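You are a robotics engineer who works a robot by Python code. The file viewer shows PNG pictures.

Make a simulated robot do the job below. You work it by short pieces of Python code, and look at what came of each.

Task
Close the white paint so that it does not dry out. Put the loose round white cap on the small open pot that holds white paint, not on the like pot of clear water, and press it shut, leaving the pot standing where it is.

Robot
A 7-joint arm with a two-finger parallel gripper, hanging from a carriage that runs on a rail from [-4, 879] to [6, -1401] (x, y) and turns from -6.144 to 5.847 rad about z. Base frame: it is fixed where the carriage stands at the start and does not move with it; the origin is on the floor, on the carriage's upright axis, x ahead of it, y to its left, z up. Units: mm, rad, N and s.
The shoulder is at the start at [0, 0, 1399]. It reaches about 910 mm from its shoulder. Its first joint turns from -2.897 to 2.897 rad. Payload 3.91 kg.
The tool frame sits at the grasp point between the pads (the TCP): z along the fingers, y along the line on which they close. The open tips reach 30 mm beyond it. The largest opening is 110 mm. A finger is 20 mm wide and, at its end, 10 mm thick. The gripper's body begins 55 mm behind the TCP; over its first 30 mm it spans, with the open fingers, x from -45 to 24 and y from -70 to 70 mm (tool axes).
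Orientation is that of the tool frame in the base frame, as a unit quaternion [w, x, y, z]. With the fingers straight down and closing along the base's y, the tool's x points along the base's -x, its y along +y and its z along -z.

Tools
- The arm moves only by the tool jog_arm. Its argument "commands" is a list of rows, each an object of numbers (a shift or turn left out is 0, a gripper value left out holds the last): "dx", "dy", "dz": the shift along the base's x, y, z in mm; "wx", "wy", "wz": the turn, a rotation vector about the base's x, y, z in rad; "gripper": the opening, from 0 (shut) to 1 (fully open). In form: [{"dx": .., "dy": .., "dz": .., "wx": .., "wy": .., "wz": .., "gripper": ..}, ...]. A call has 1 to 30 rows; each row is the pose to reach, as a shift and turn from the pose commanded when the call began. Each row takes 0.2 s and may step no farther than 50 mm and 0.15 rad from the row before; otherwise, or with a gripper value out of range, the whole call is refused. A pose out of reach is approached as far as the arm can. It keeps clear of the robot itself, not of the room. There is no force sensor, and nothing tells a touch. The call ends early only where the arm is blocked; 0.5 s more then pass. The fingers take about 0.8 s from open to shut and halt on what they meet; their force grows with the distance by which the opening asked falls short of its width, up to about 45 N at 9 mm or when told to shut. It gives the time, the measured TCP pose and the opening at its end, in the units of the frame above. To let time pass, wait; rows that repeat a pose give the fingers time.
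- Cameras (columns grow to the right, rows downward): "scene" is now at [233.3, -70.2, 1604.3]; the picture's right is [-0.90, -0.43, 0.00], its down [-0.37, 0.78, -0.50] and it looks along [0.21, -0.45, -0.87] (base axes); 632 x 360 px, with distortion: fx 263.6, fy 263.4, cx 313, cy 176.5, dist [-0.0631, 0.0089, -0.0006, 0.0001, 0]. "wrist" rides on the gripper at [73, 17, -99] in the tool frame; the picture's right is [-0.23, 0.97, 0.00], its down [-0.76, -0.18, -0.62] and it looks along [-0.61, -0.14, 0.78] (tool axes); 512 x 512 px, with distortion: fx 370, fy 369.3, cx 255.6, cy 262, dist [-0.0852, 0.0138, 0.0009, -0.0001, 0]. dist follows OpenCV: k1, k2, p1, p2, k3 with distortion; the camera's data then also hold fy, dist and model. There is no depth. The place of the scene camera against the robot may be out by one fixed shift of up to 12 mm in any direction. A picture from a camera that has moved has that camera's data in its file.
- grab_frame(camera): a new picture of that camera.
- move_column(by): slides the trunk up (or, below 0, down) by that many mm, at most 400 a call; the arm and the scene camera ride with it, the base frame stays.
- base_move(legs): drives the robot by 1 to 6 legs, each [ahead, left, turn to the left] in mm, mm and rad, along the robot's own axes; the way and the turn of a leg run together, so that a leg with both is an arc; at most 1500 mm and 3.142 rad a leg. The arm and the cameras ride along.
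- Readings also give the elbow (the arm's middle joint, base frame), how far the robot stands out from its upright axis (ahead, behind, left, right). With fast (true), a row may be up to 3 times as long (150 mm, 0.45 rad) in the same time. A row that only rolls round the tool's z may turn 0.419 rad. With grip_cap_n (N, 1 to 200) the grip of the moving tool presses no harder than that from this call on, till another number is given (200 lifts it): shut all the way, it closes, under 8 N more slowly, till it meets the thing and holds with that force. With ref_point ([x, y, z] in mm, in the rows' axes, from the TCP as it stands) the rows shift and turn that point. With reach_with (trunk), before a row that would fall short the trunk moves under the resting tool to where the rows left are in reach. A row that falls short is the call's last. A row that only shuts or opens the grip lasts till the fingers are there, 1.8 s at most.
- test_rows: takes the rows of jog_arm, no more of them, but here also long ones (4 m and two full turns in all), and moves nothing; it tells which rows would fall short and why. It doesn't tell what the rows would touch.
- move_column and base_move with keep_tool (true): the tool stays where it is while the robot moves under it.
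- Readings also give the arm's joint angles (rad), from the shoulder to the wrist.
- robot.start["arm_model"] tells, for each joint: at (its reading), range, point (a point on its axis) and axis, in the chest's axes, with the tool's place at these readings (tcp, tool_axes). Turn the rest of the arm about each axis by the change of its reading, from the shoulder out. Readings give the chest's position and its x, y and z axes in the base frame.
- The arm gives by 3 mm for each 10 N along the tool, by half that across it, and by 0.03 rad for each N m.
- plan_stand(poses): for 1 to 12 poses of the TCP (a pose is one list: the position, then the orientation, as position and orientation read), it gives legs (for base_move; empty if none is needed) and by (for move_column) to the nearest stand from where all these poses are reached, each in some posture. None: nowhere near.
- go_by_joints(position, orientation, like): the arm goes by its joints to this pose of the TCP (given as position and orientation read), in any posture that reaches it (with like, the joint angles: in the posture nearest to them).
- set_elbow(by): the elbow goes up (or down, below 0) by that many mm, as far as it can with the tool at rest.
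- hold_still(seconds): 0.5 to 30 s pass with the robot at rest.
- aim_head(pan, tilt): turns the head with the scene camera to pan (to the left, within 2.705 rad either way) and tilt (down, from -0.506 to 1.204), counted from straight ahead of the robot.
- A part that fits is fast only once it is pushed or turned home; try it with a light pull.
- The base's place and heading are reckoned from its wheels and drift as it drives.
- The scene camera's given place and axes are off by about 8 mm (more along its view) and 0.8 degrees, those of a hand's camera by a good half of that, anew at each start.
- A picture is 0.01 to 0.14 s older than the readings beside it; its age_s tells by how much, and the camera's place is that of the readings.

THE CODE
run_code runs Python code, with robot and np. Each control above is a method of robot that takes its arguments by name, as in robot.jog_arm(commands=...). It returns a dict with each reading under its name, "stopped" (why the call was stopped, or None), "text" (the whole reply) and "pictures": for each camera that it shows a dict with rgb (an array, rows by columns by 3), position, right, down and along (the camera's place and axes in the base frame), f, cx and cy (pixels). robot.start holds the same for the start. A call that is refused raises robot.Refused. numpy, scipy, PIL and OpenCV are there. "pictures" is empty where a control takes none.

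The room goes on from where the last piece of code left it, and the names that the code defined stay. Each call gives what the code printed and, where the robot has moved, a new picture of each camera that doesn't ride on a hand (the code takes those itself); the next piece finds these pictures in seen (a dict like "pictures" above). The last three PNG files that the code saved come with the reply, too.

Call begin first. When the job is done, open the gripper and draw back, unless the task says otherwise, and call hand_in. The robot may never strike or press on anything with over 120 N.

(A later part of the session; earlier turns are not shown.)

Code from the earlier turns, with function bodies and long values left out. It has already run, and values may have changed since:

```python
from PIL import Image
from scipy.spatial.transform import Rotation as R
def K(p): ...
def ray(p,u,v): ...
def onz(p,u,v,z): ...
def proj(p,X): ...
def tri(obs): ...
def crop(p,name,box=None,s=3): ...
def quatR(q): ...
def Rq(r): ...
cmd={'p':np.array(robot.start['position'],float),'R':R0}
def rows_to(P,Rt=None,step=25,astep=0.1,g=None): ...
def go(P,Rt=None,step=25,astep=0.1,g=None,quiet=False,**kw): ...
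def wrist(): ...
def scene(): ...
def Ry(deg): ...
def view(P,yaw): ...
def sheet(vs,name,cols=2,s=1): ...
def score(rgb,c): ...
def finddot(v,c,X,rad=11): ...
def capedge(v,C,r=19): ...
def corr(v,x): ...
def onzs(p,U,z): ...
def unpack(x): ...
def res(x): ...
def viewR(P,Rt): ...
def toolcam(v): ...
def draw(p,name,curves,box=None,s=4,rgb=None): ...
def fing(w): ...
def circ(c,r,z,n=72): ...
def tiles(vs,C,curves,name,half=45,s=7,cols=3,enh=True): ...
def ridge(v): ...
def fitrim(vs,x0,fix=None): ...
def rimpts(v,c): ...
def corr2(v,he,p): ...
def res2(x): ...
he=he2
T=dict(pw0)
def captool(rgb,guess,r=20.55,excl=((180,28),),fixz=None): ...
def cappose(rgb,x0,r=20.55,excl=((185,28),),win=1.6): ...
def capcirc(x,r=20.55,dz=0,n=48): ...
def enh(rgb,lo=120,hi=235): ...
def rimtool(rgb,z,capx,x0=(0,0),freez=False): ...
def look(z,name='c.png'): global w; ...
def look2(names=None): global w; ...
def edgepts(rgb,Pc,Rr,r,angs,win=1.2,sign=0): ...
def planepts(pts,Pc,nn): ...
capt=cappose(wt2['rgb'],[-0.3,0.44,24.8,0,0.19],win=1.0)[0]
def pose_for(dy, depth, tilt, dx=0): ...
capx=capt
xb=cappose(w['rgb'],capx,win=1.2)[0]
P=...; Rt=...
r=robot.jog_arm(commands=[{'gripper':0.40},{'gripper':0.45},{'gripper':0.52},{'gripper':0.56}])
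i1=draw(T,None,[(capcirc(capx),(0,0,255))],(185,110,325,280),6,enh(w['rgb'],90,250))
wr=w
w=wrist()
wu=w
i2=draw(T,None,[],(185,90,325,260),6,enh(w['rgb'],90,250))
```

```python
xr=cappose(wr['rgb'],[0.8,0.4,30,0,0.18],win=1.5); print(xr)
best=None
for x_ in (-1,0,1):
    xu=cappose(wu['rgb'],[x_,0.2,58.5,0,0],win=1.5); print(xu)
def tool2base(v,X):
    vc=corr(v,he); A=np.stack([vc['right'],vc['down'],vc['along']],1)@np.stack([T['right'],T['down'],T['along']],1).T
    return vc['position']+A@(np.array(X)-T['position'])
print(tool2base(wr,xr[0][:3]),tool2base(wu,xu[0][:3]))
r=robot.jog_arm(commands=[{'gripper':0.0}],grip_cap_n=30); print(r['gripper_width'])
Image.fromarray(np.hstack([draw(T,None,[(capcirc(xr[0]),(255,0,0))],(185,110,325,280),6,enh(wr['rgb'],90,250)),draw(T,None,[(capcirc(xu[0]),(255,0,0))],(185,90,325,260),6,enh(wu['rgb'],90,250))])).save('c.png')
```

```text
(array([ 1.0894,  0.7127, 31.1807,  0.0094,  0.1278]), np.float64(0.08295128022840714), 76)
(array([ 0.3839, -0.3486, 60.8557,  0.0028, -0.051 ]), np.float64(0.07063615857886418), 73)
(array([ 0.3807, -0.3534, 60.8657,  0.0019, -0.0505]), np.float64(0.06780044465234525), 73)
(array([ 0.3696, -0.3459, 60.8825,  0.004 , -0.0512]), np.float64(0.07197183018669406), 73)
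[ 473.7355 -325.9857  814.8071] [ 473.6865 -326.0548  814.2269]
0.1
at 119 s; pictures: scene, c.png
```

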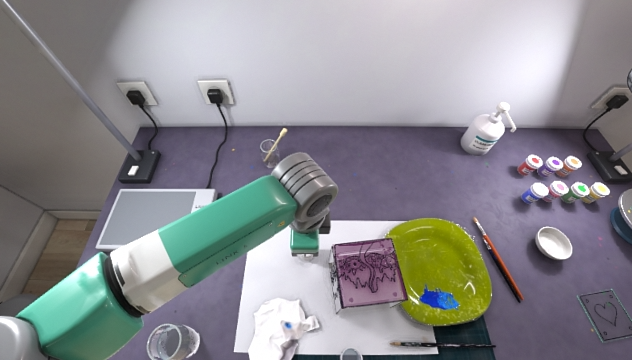

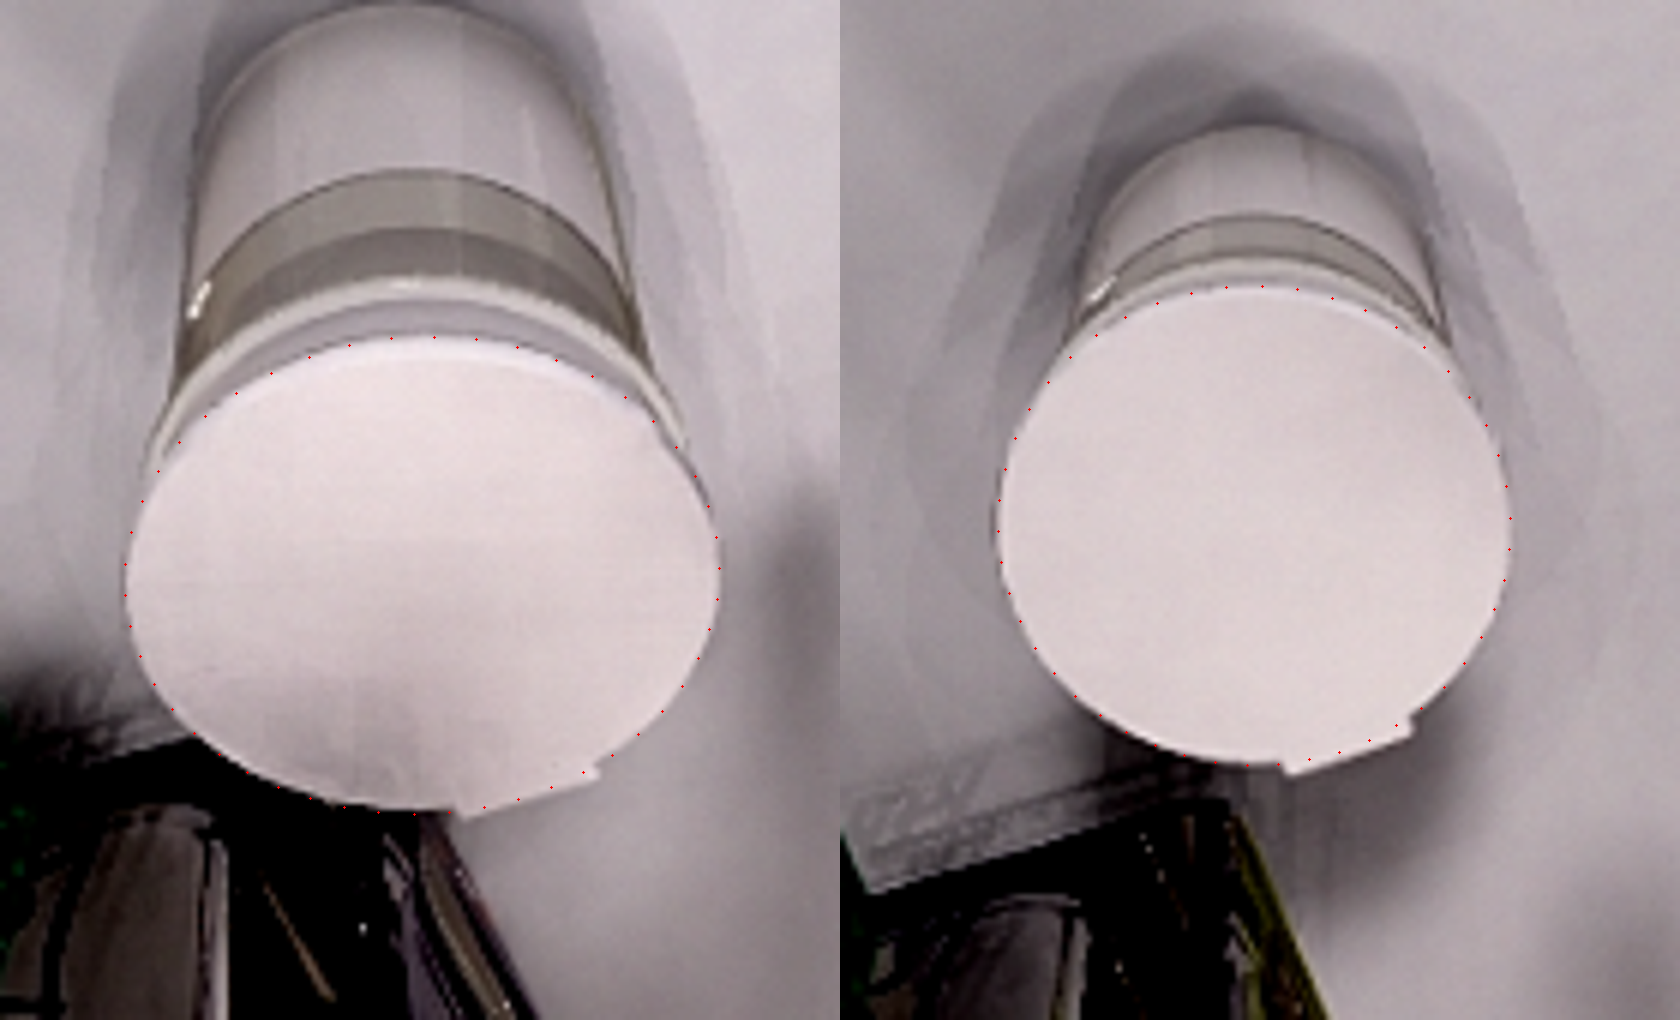

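```python
ims=[]
def pl():
    global w
    r=robot.hold_still(seconds=0.5); w=wrist(); print('  cmd z',cmd['p'][2],'read',r['position'],r['orientation'])
    ims.append(draw(T,None,[],(185,110,325,290),4,enh(w['rgb'],40,250)))
px,py=473.6,-323.7
go((px,py,850),step=5,quiet=True); pl()
print(cappose(w['rgb'],[0,0,34.5,0,0],excl=((185,70),),win=2))
for z in (845,842):
    go((px,py,z),step=1.5,quiet=True); pl()
Image.fromarray(np.hstack(ims)).save('c.png')
```

```text
cmd z 850.0 read [472.6, -324.0, 850.0] [0.0, 0.708, 0.707, 0.0]
(array([-1.3828,  0.5492, 35.7285,  0.0383, -0.0671]), np.float64(0.15478714067791444), 52)
  cmd z 845.0 read [474.8, -324.7, 846.8] [0.0, 0.708, 0.707, 0.0]
  cmd z 842.0 read [474.8, -324.8, 846.5] [0.0, 0.708, 0.707, 0.0]
at 124 s; pictures: scene, c.png
```

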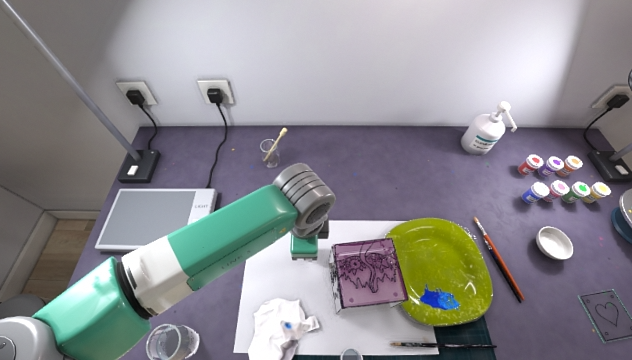

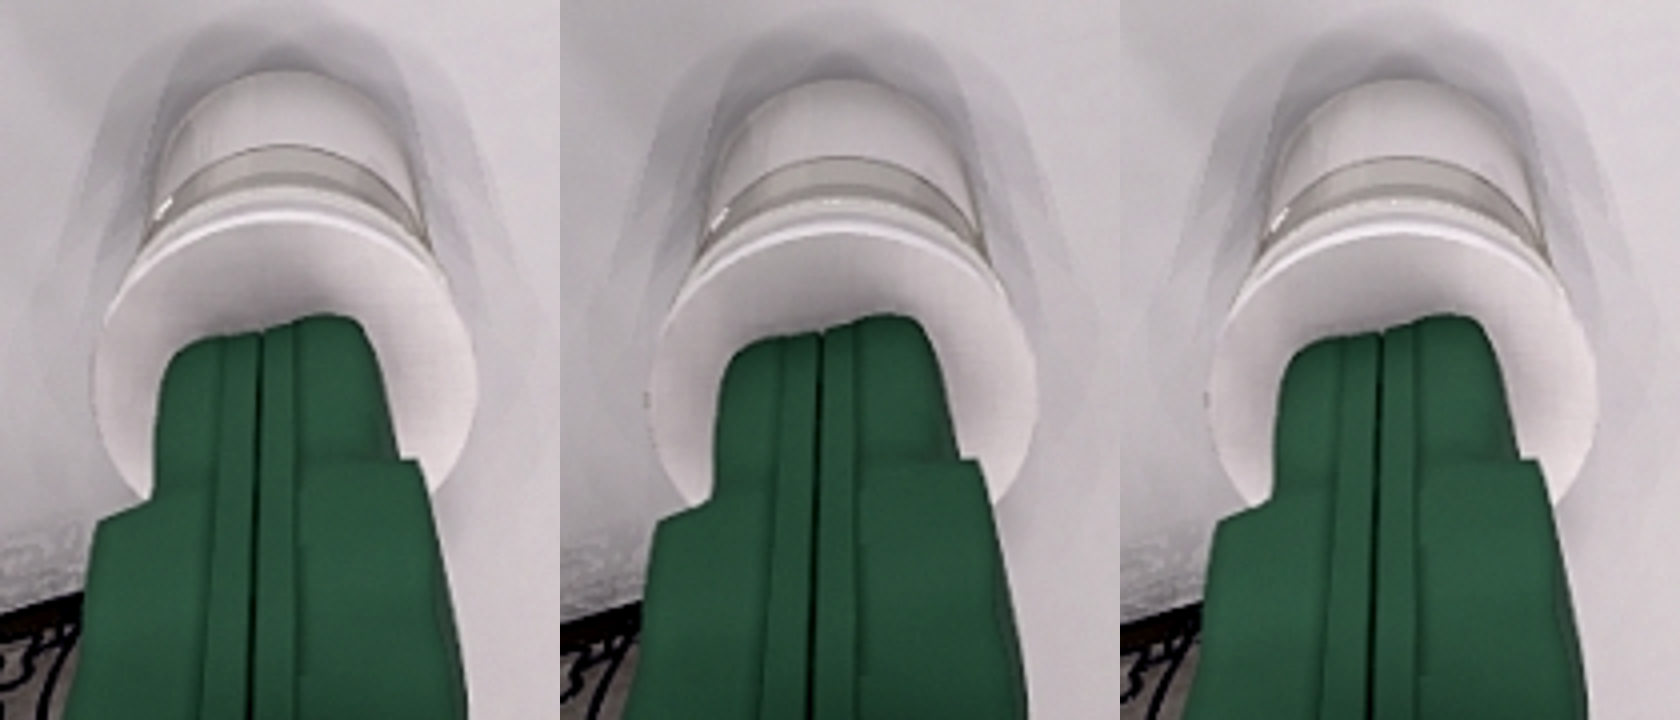

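```python
ims=[]
for z in (839,836,833):
    r=go((px,py,z),step=1.5,quiet=True); pl()
    if r['stopped']: break
Image.fromarray(np.hstack(ims)).save('c.png')
```

```text
cmd z 839.0 read [475.7, -323.8, 847.1] [0.0, 0.708, 0.707, 0.001]
  cmd z 836.0 read [476.0, -323.7, 847.0] [0.001, 0.708, 0.707, 0.001]
  cmd z 833.0 read [477.5, -324.9, 846.6] [0.001, 0.708, 0.707, 0.001]
at 127 s; pictures: scene, c.png
```

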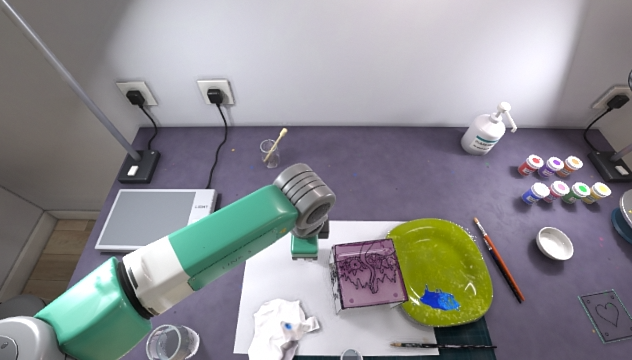

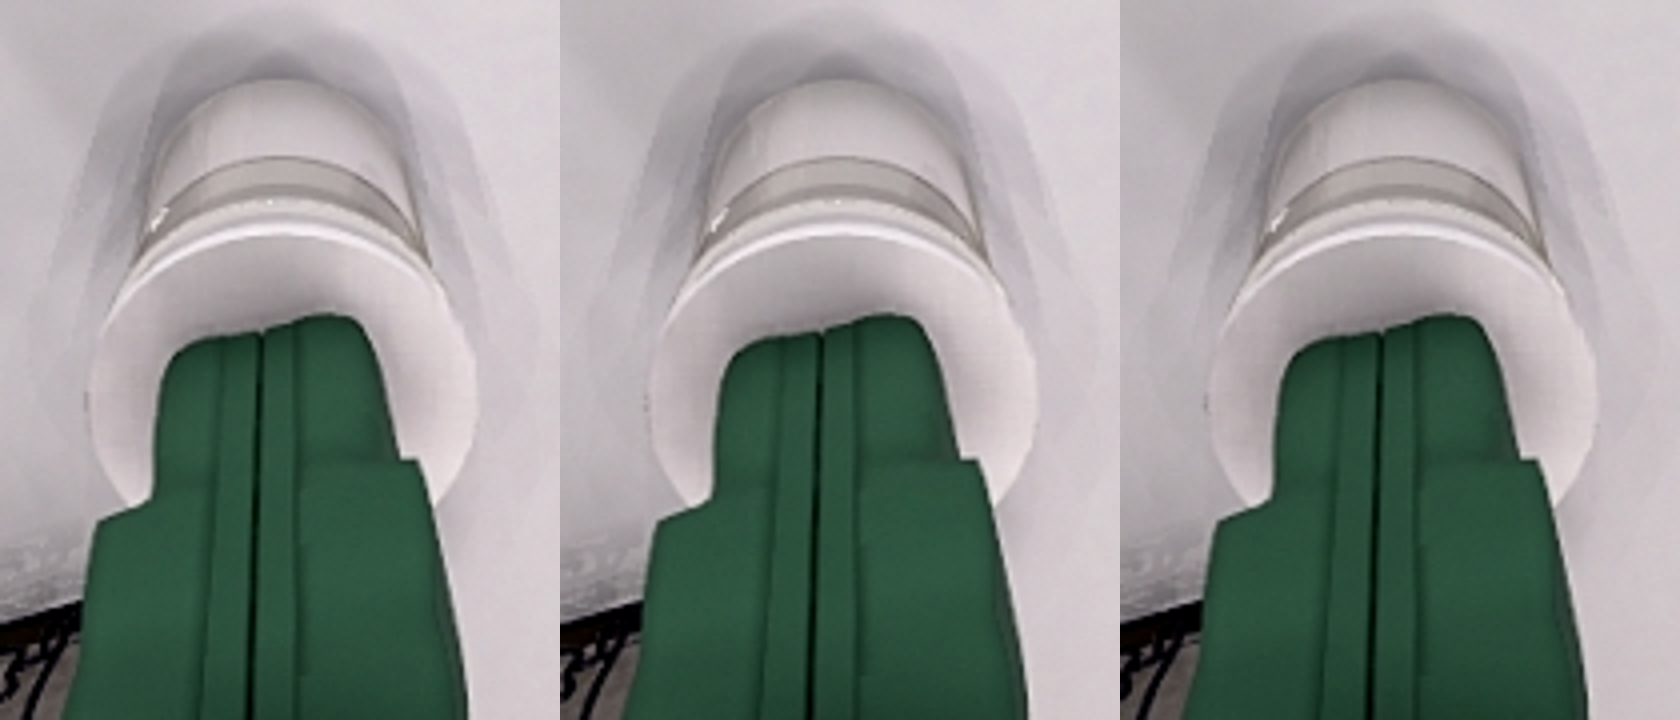

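```python
go((px,py,848),step=3,quiet=True)
go((px,py,862),step=5)
r=robot.jog_arm(commands=[{'gripper':0.5}]); robot.hold_still(seconds=0.5)
w=wrist(); xu=cappose(w['rgb'],[-1,0,45.5,0,0],win=2); print(xu,tool2base(w,xu[0][:3]))
i1=draw(T,None,[(capcirc(xu[0]),(255,0,0))],(185,100,325,280),6,enh(w['rgb'],90,250))
Image.fromarray(i1).save('c.png')
```

```text
stopped None pos [472.9, -326.0, 861.8] q [0.001, 0.708, 0.707, 0.001] w 0.1 elbow [239.0, -79.6, 1129.7] j [-0.932, 1.389, 1.782, 1.815, -1.34, -1.412, 0.653]
(array([-0.861 ,  1.8238, 45.9601,  0.0209, -0.0526]), np.float64(0.06655424477724736), 74) [ 473.7989 -325.6048  815.1265]
at 131 s; pictures: scene, c.png
```

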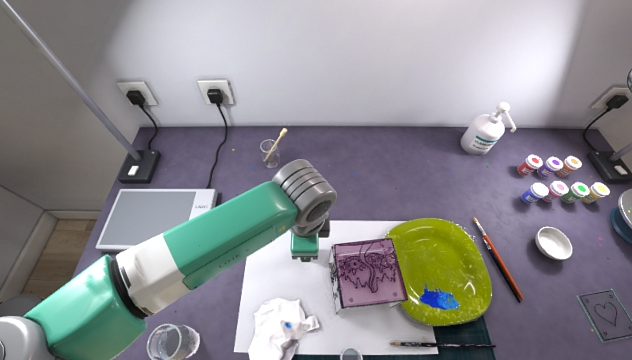

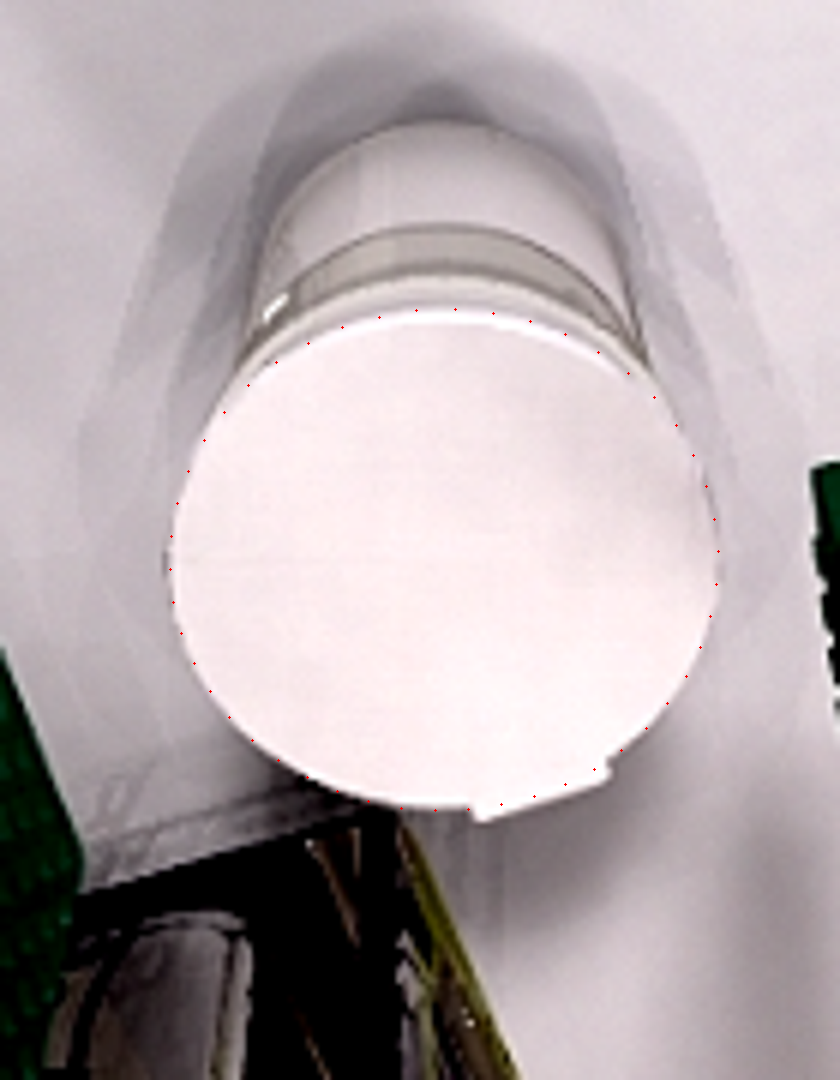

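```python
ims=[];W=[]
def pl2():
    global w
    r=robot.hold_still(seconds=0.5); w=wrist(); W.append(w); print('  cmd z',cmd['p'][2],'read',r['position'],r['gripper_width'])
    ims.append(draw(T,None,[],(185,110,325,290),4,enh(w['rgb'],40,250)))
go((474.3,-324.3,843),step=4,quiet=True); pl2()
xu=cappose(w['rgb'],[-0.5,0.5,27,0,0],win=2); print(xu)
if abs(xu[0][1]-0.4)>1.0 or abs(xu[0][0])>2:
    go(cmd['p']+[xu[0][1]-0.4,xu[0][0],0],step=2,quiet=True); robot.hold_still(seconds=0.5)
    print(cappose(wrist()['rgb'],[0,0.4,27,0,0],win=2))
robot.jog_arm(commands=[{'gripper':0.43}])
r=robot.jog_arm(commands=[{'gripper':0.0}],grip_cap_n=7); pl2()
go(cmd['p']+[0,0,4.5],step=1,quiet=True); pl2()
Image.fromarray(np.hstack(ims)).save('c.png')
```

```text
cmd z 843.0 read [473.5, -325.2, 841.8] 54.7
(array([-0.8386,  0.4327, 26.9082,  0.0178, -0.0489]), np.float64(0.07365129059090592), 74)
  cmd z 843.0 read [473.5, -325.2, 841.9] 40.6
  cmd z 847.5 read [475.1, -325.3, 847.6] 40.6
at 136 s; pictures: scene, c.png
```

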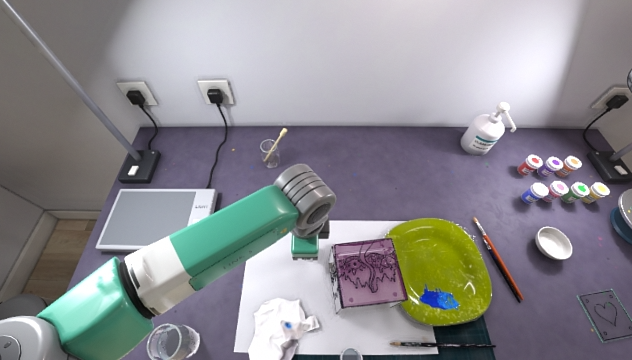

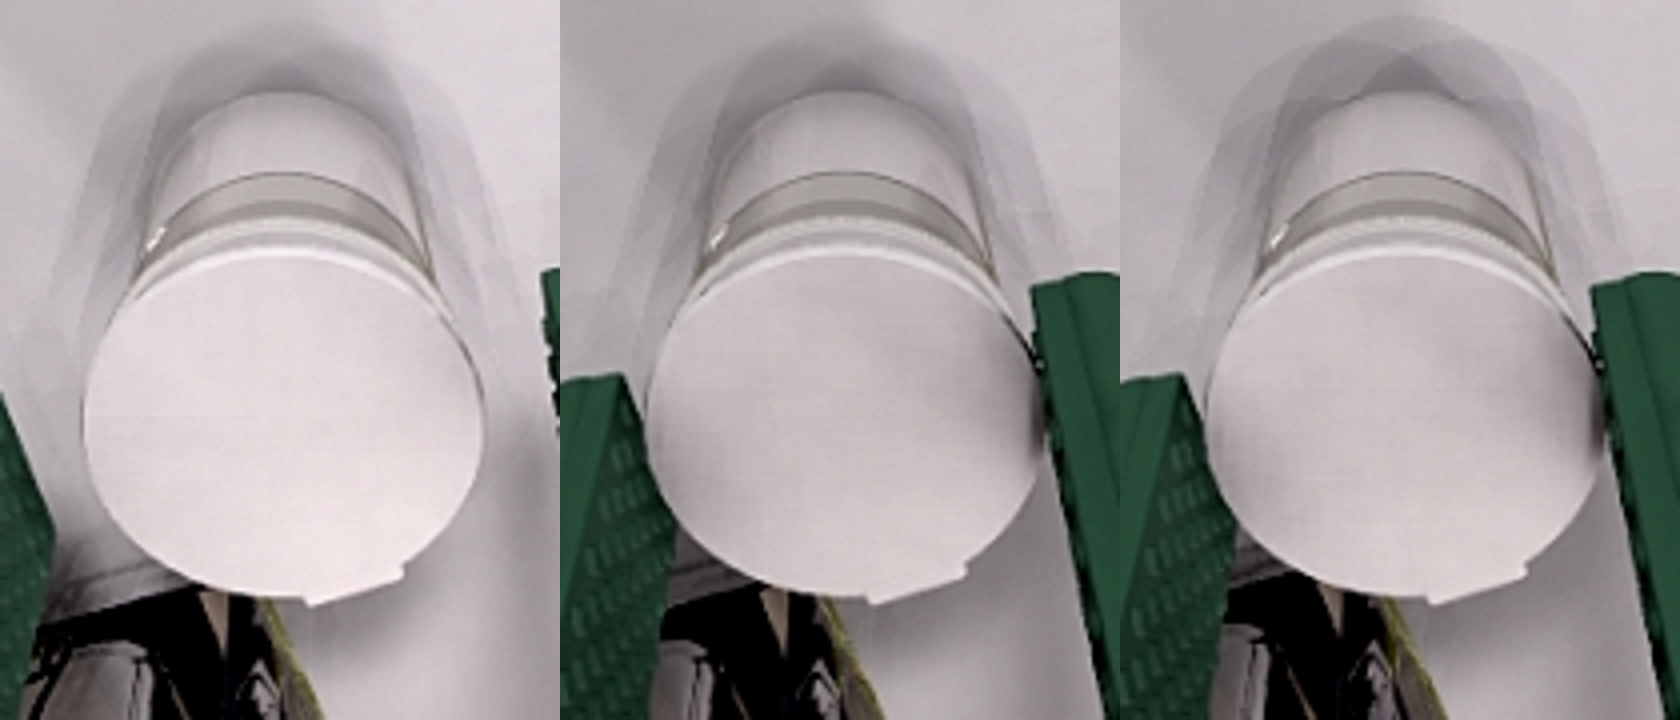

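```python
go((473.8,-324.5,842.3),step=1); robot.hold_still(seconds=0.5)
r=robot.jog_arm(commands=[{'gripper':0.41},{'gripper':0.46},{'gripper':0.53},{'gripper':0.6}]); robot.hold_still(seconds=0.5)
go((473.8,-324.5,930),step=10)
r=robot.jog_arm(commands=[{'gripper':1.0}],grip_cap_n=200)
go((473.8,-270,905),R.from_euler('x',-25,degrees=True)*Ry(-90),step=15,astep=0.08); robot.hold_still(seconds=0.5)
w=wrist(); crop(w,'w.png',(0,0,512,370),3)
wc=corr(w,he)
tiles([wc],np.array([473.5,-325.8,795]),[(circ([473.3,-326.3],20.55,816.3,36),(255,0,0))],'c.png',half=60,s=8,cols=1)
```

```text
stopped None pos [474.4, -324.9, 841.9] q [0.001, 0.708, 0.707, 0.001] w 40.6 elbow [236.7, -80.4, 1117.2] j [-0.927, 1.358, 1.805, 1.787, -1.309, -1.395, 0.663]
stopped None pos [474.2, -325.4, 929.8] q [0.001, 0.708, 0.707, 0.001] w 65.8 elbow [239.6, -71.8, 1163.6] j [-0.942, 1.499, 1.67, 1.871, -1.471, -1.496, 0.637]
stopped None pos [473.2, -270.7, 904.7] q [0.151, 0.692, 0.689, -0.154] w 109.8 elbow [163.4, -35.8, 1093.6] j [-1.19, 1.293, 1.604, 1.744, -1.667, -1.365, 1.054]
at 146 s; pictures: scene, w.png, c.png
```

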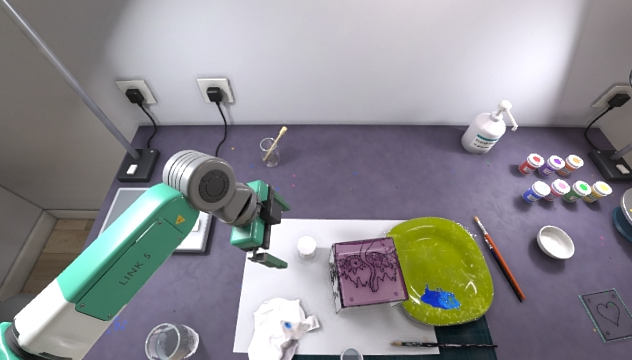

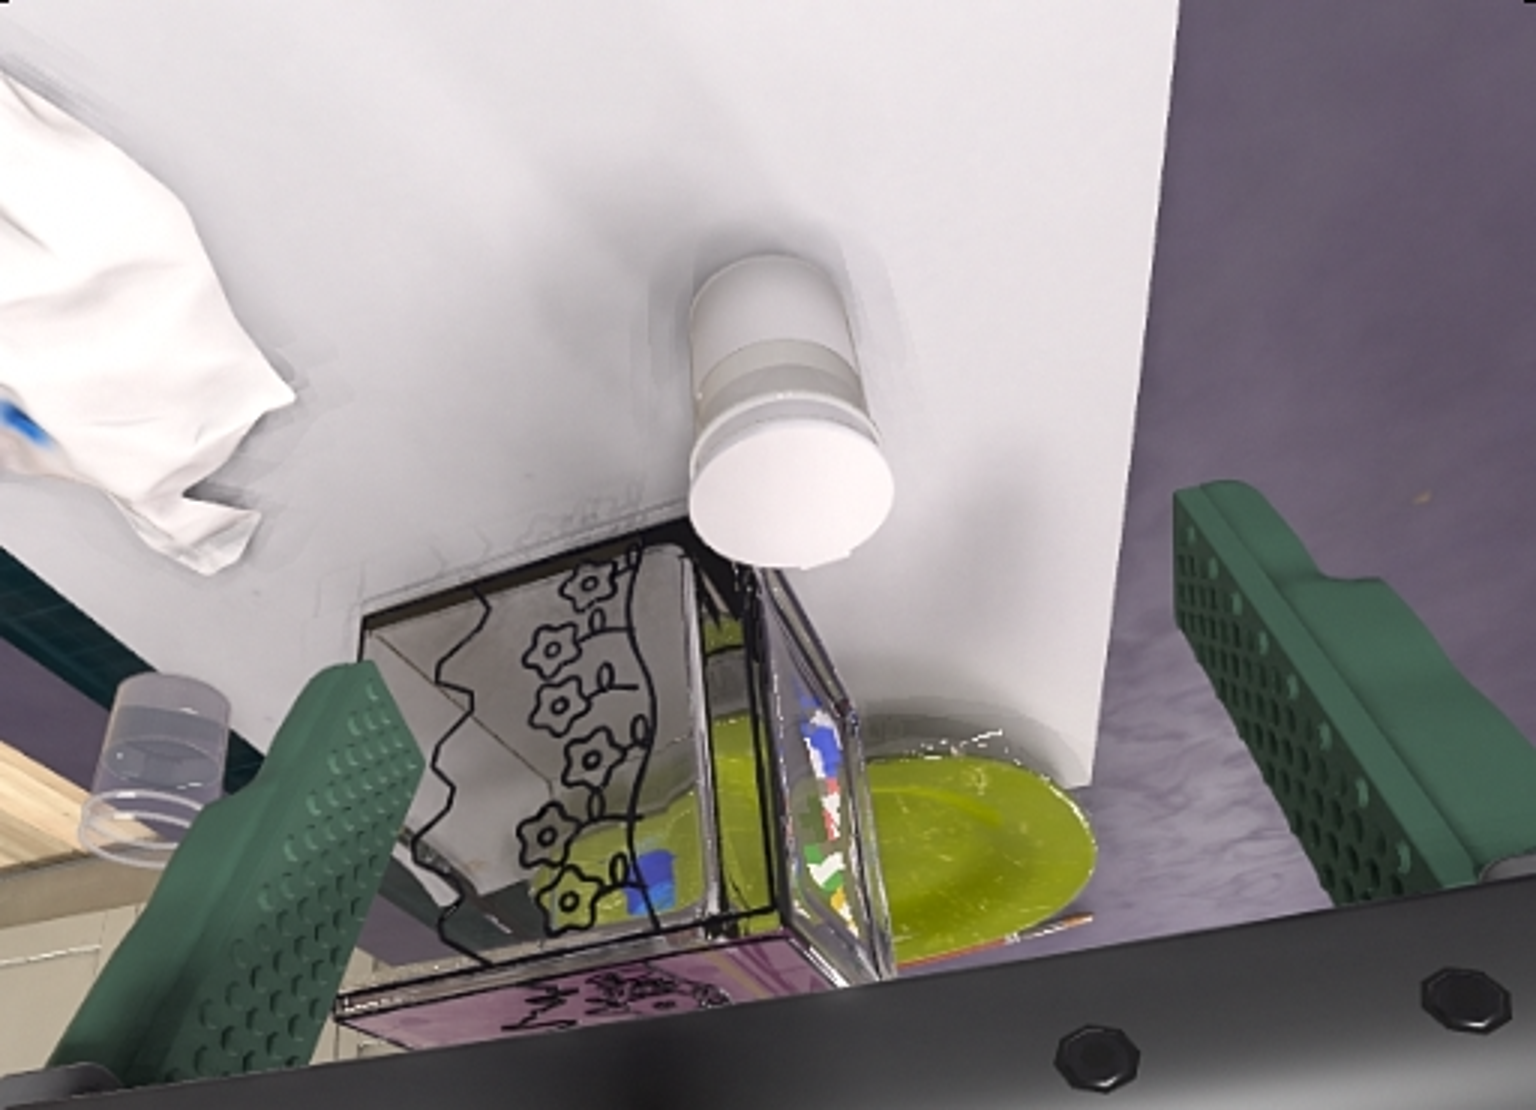

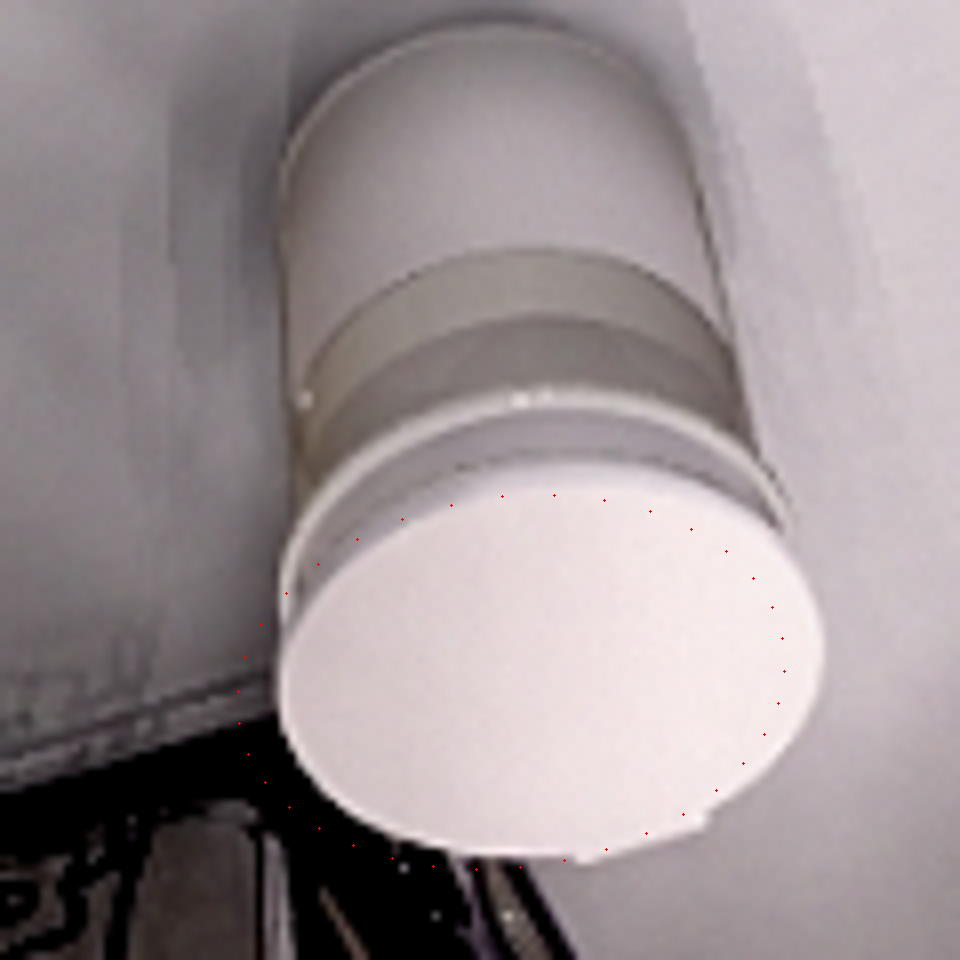

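```python
go((460,-240,1020),Ry(-90),step=20,astep=0.08)
robot.hold_still(seconds=1.0)
crop(scene(),'s.png',s=3)
```

```text
stopped None pos [460.6, -239.0, 1020.3] q [0.004, 0.706, 0.708, 0.0] w 109.8 elbow [183.2, -27.7, 1212.1] j [-1.14, 1.627, 1.52, 1.894, -1.641, -1.595, 0.812]
at 148 s; pictures: scene, s.png
```

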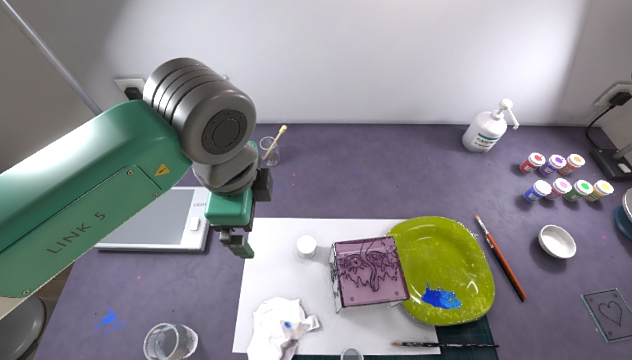

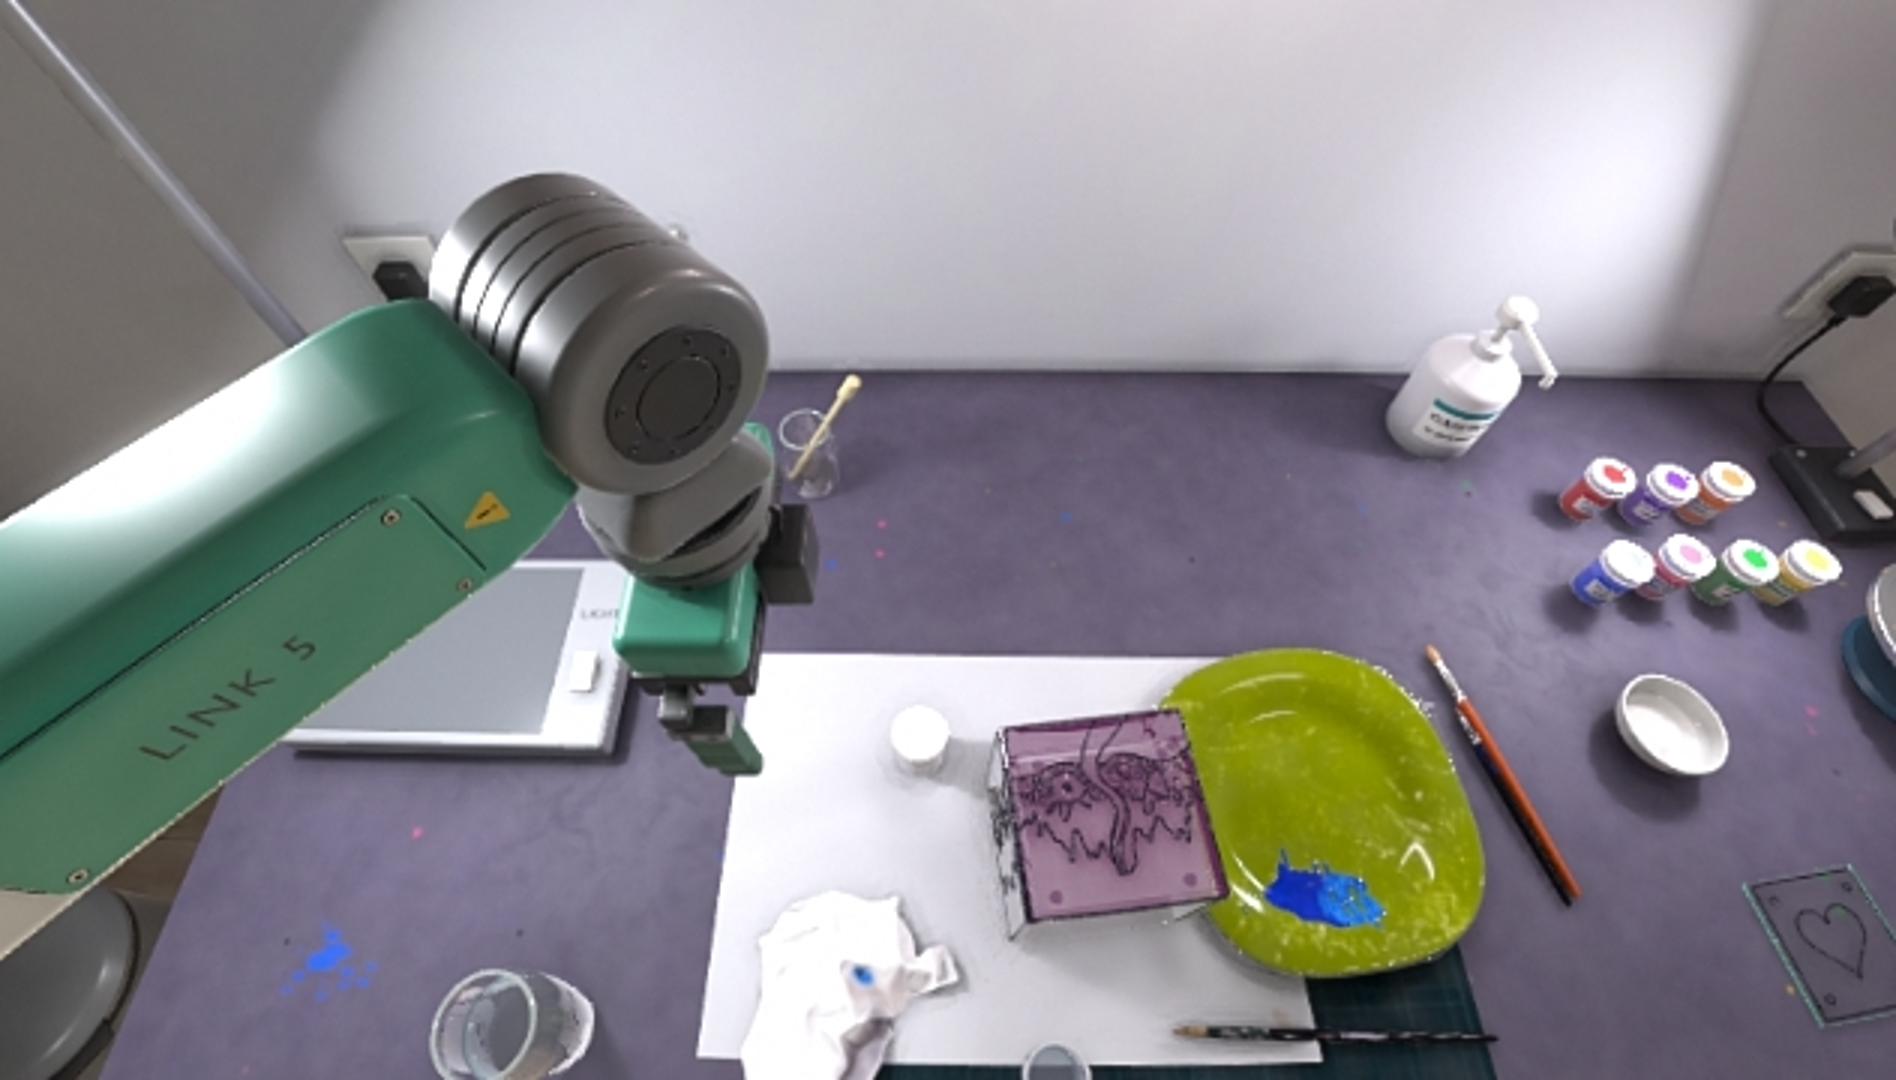

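Request:
hand_in()

```text
Handed in.
```

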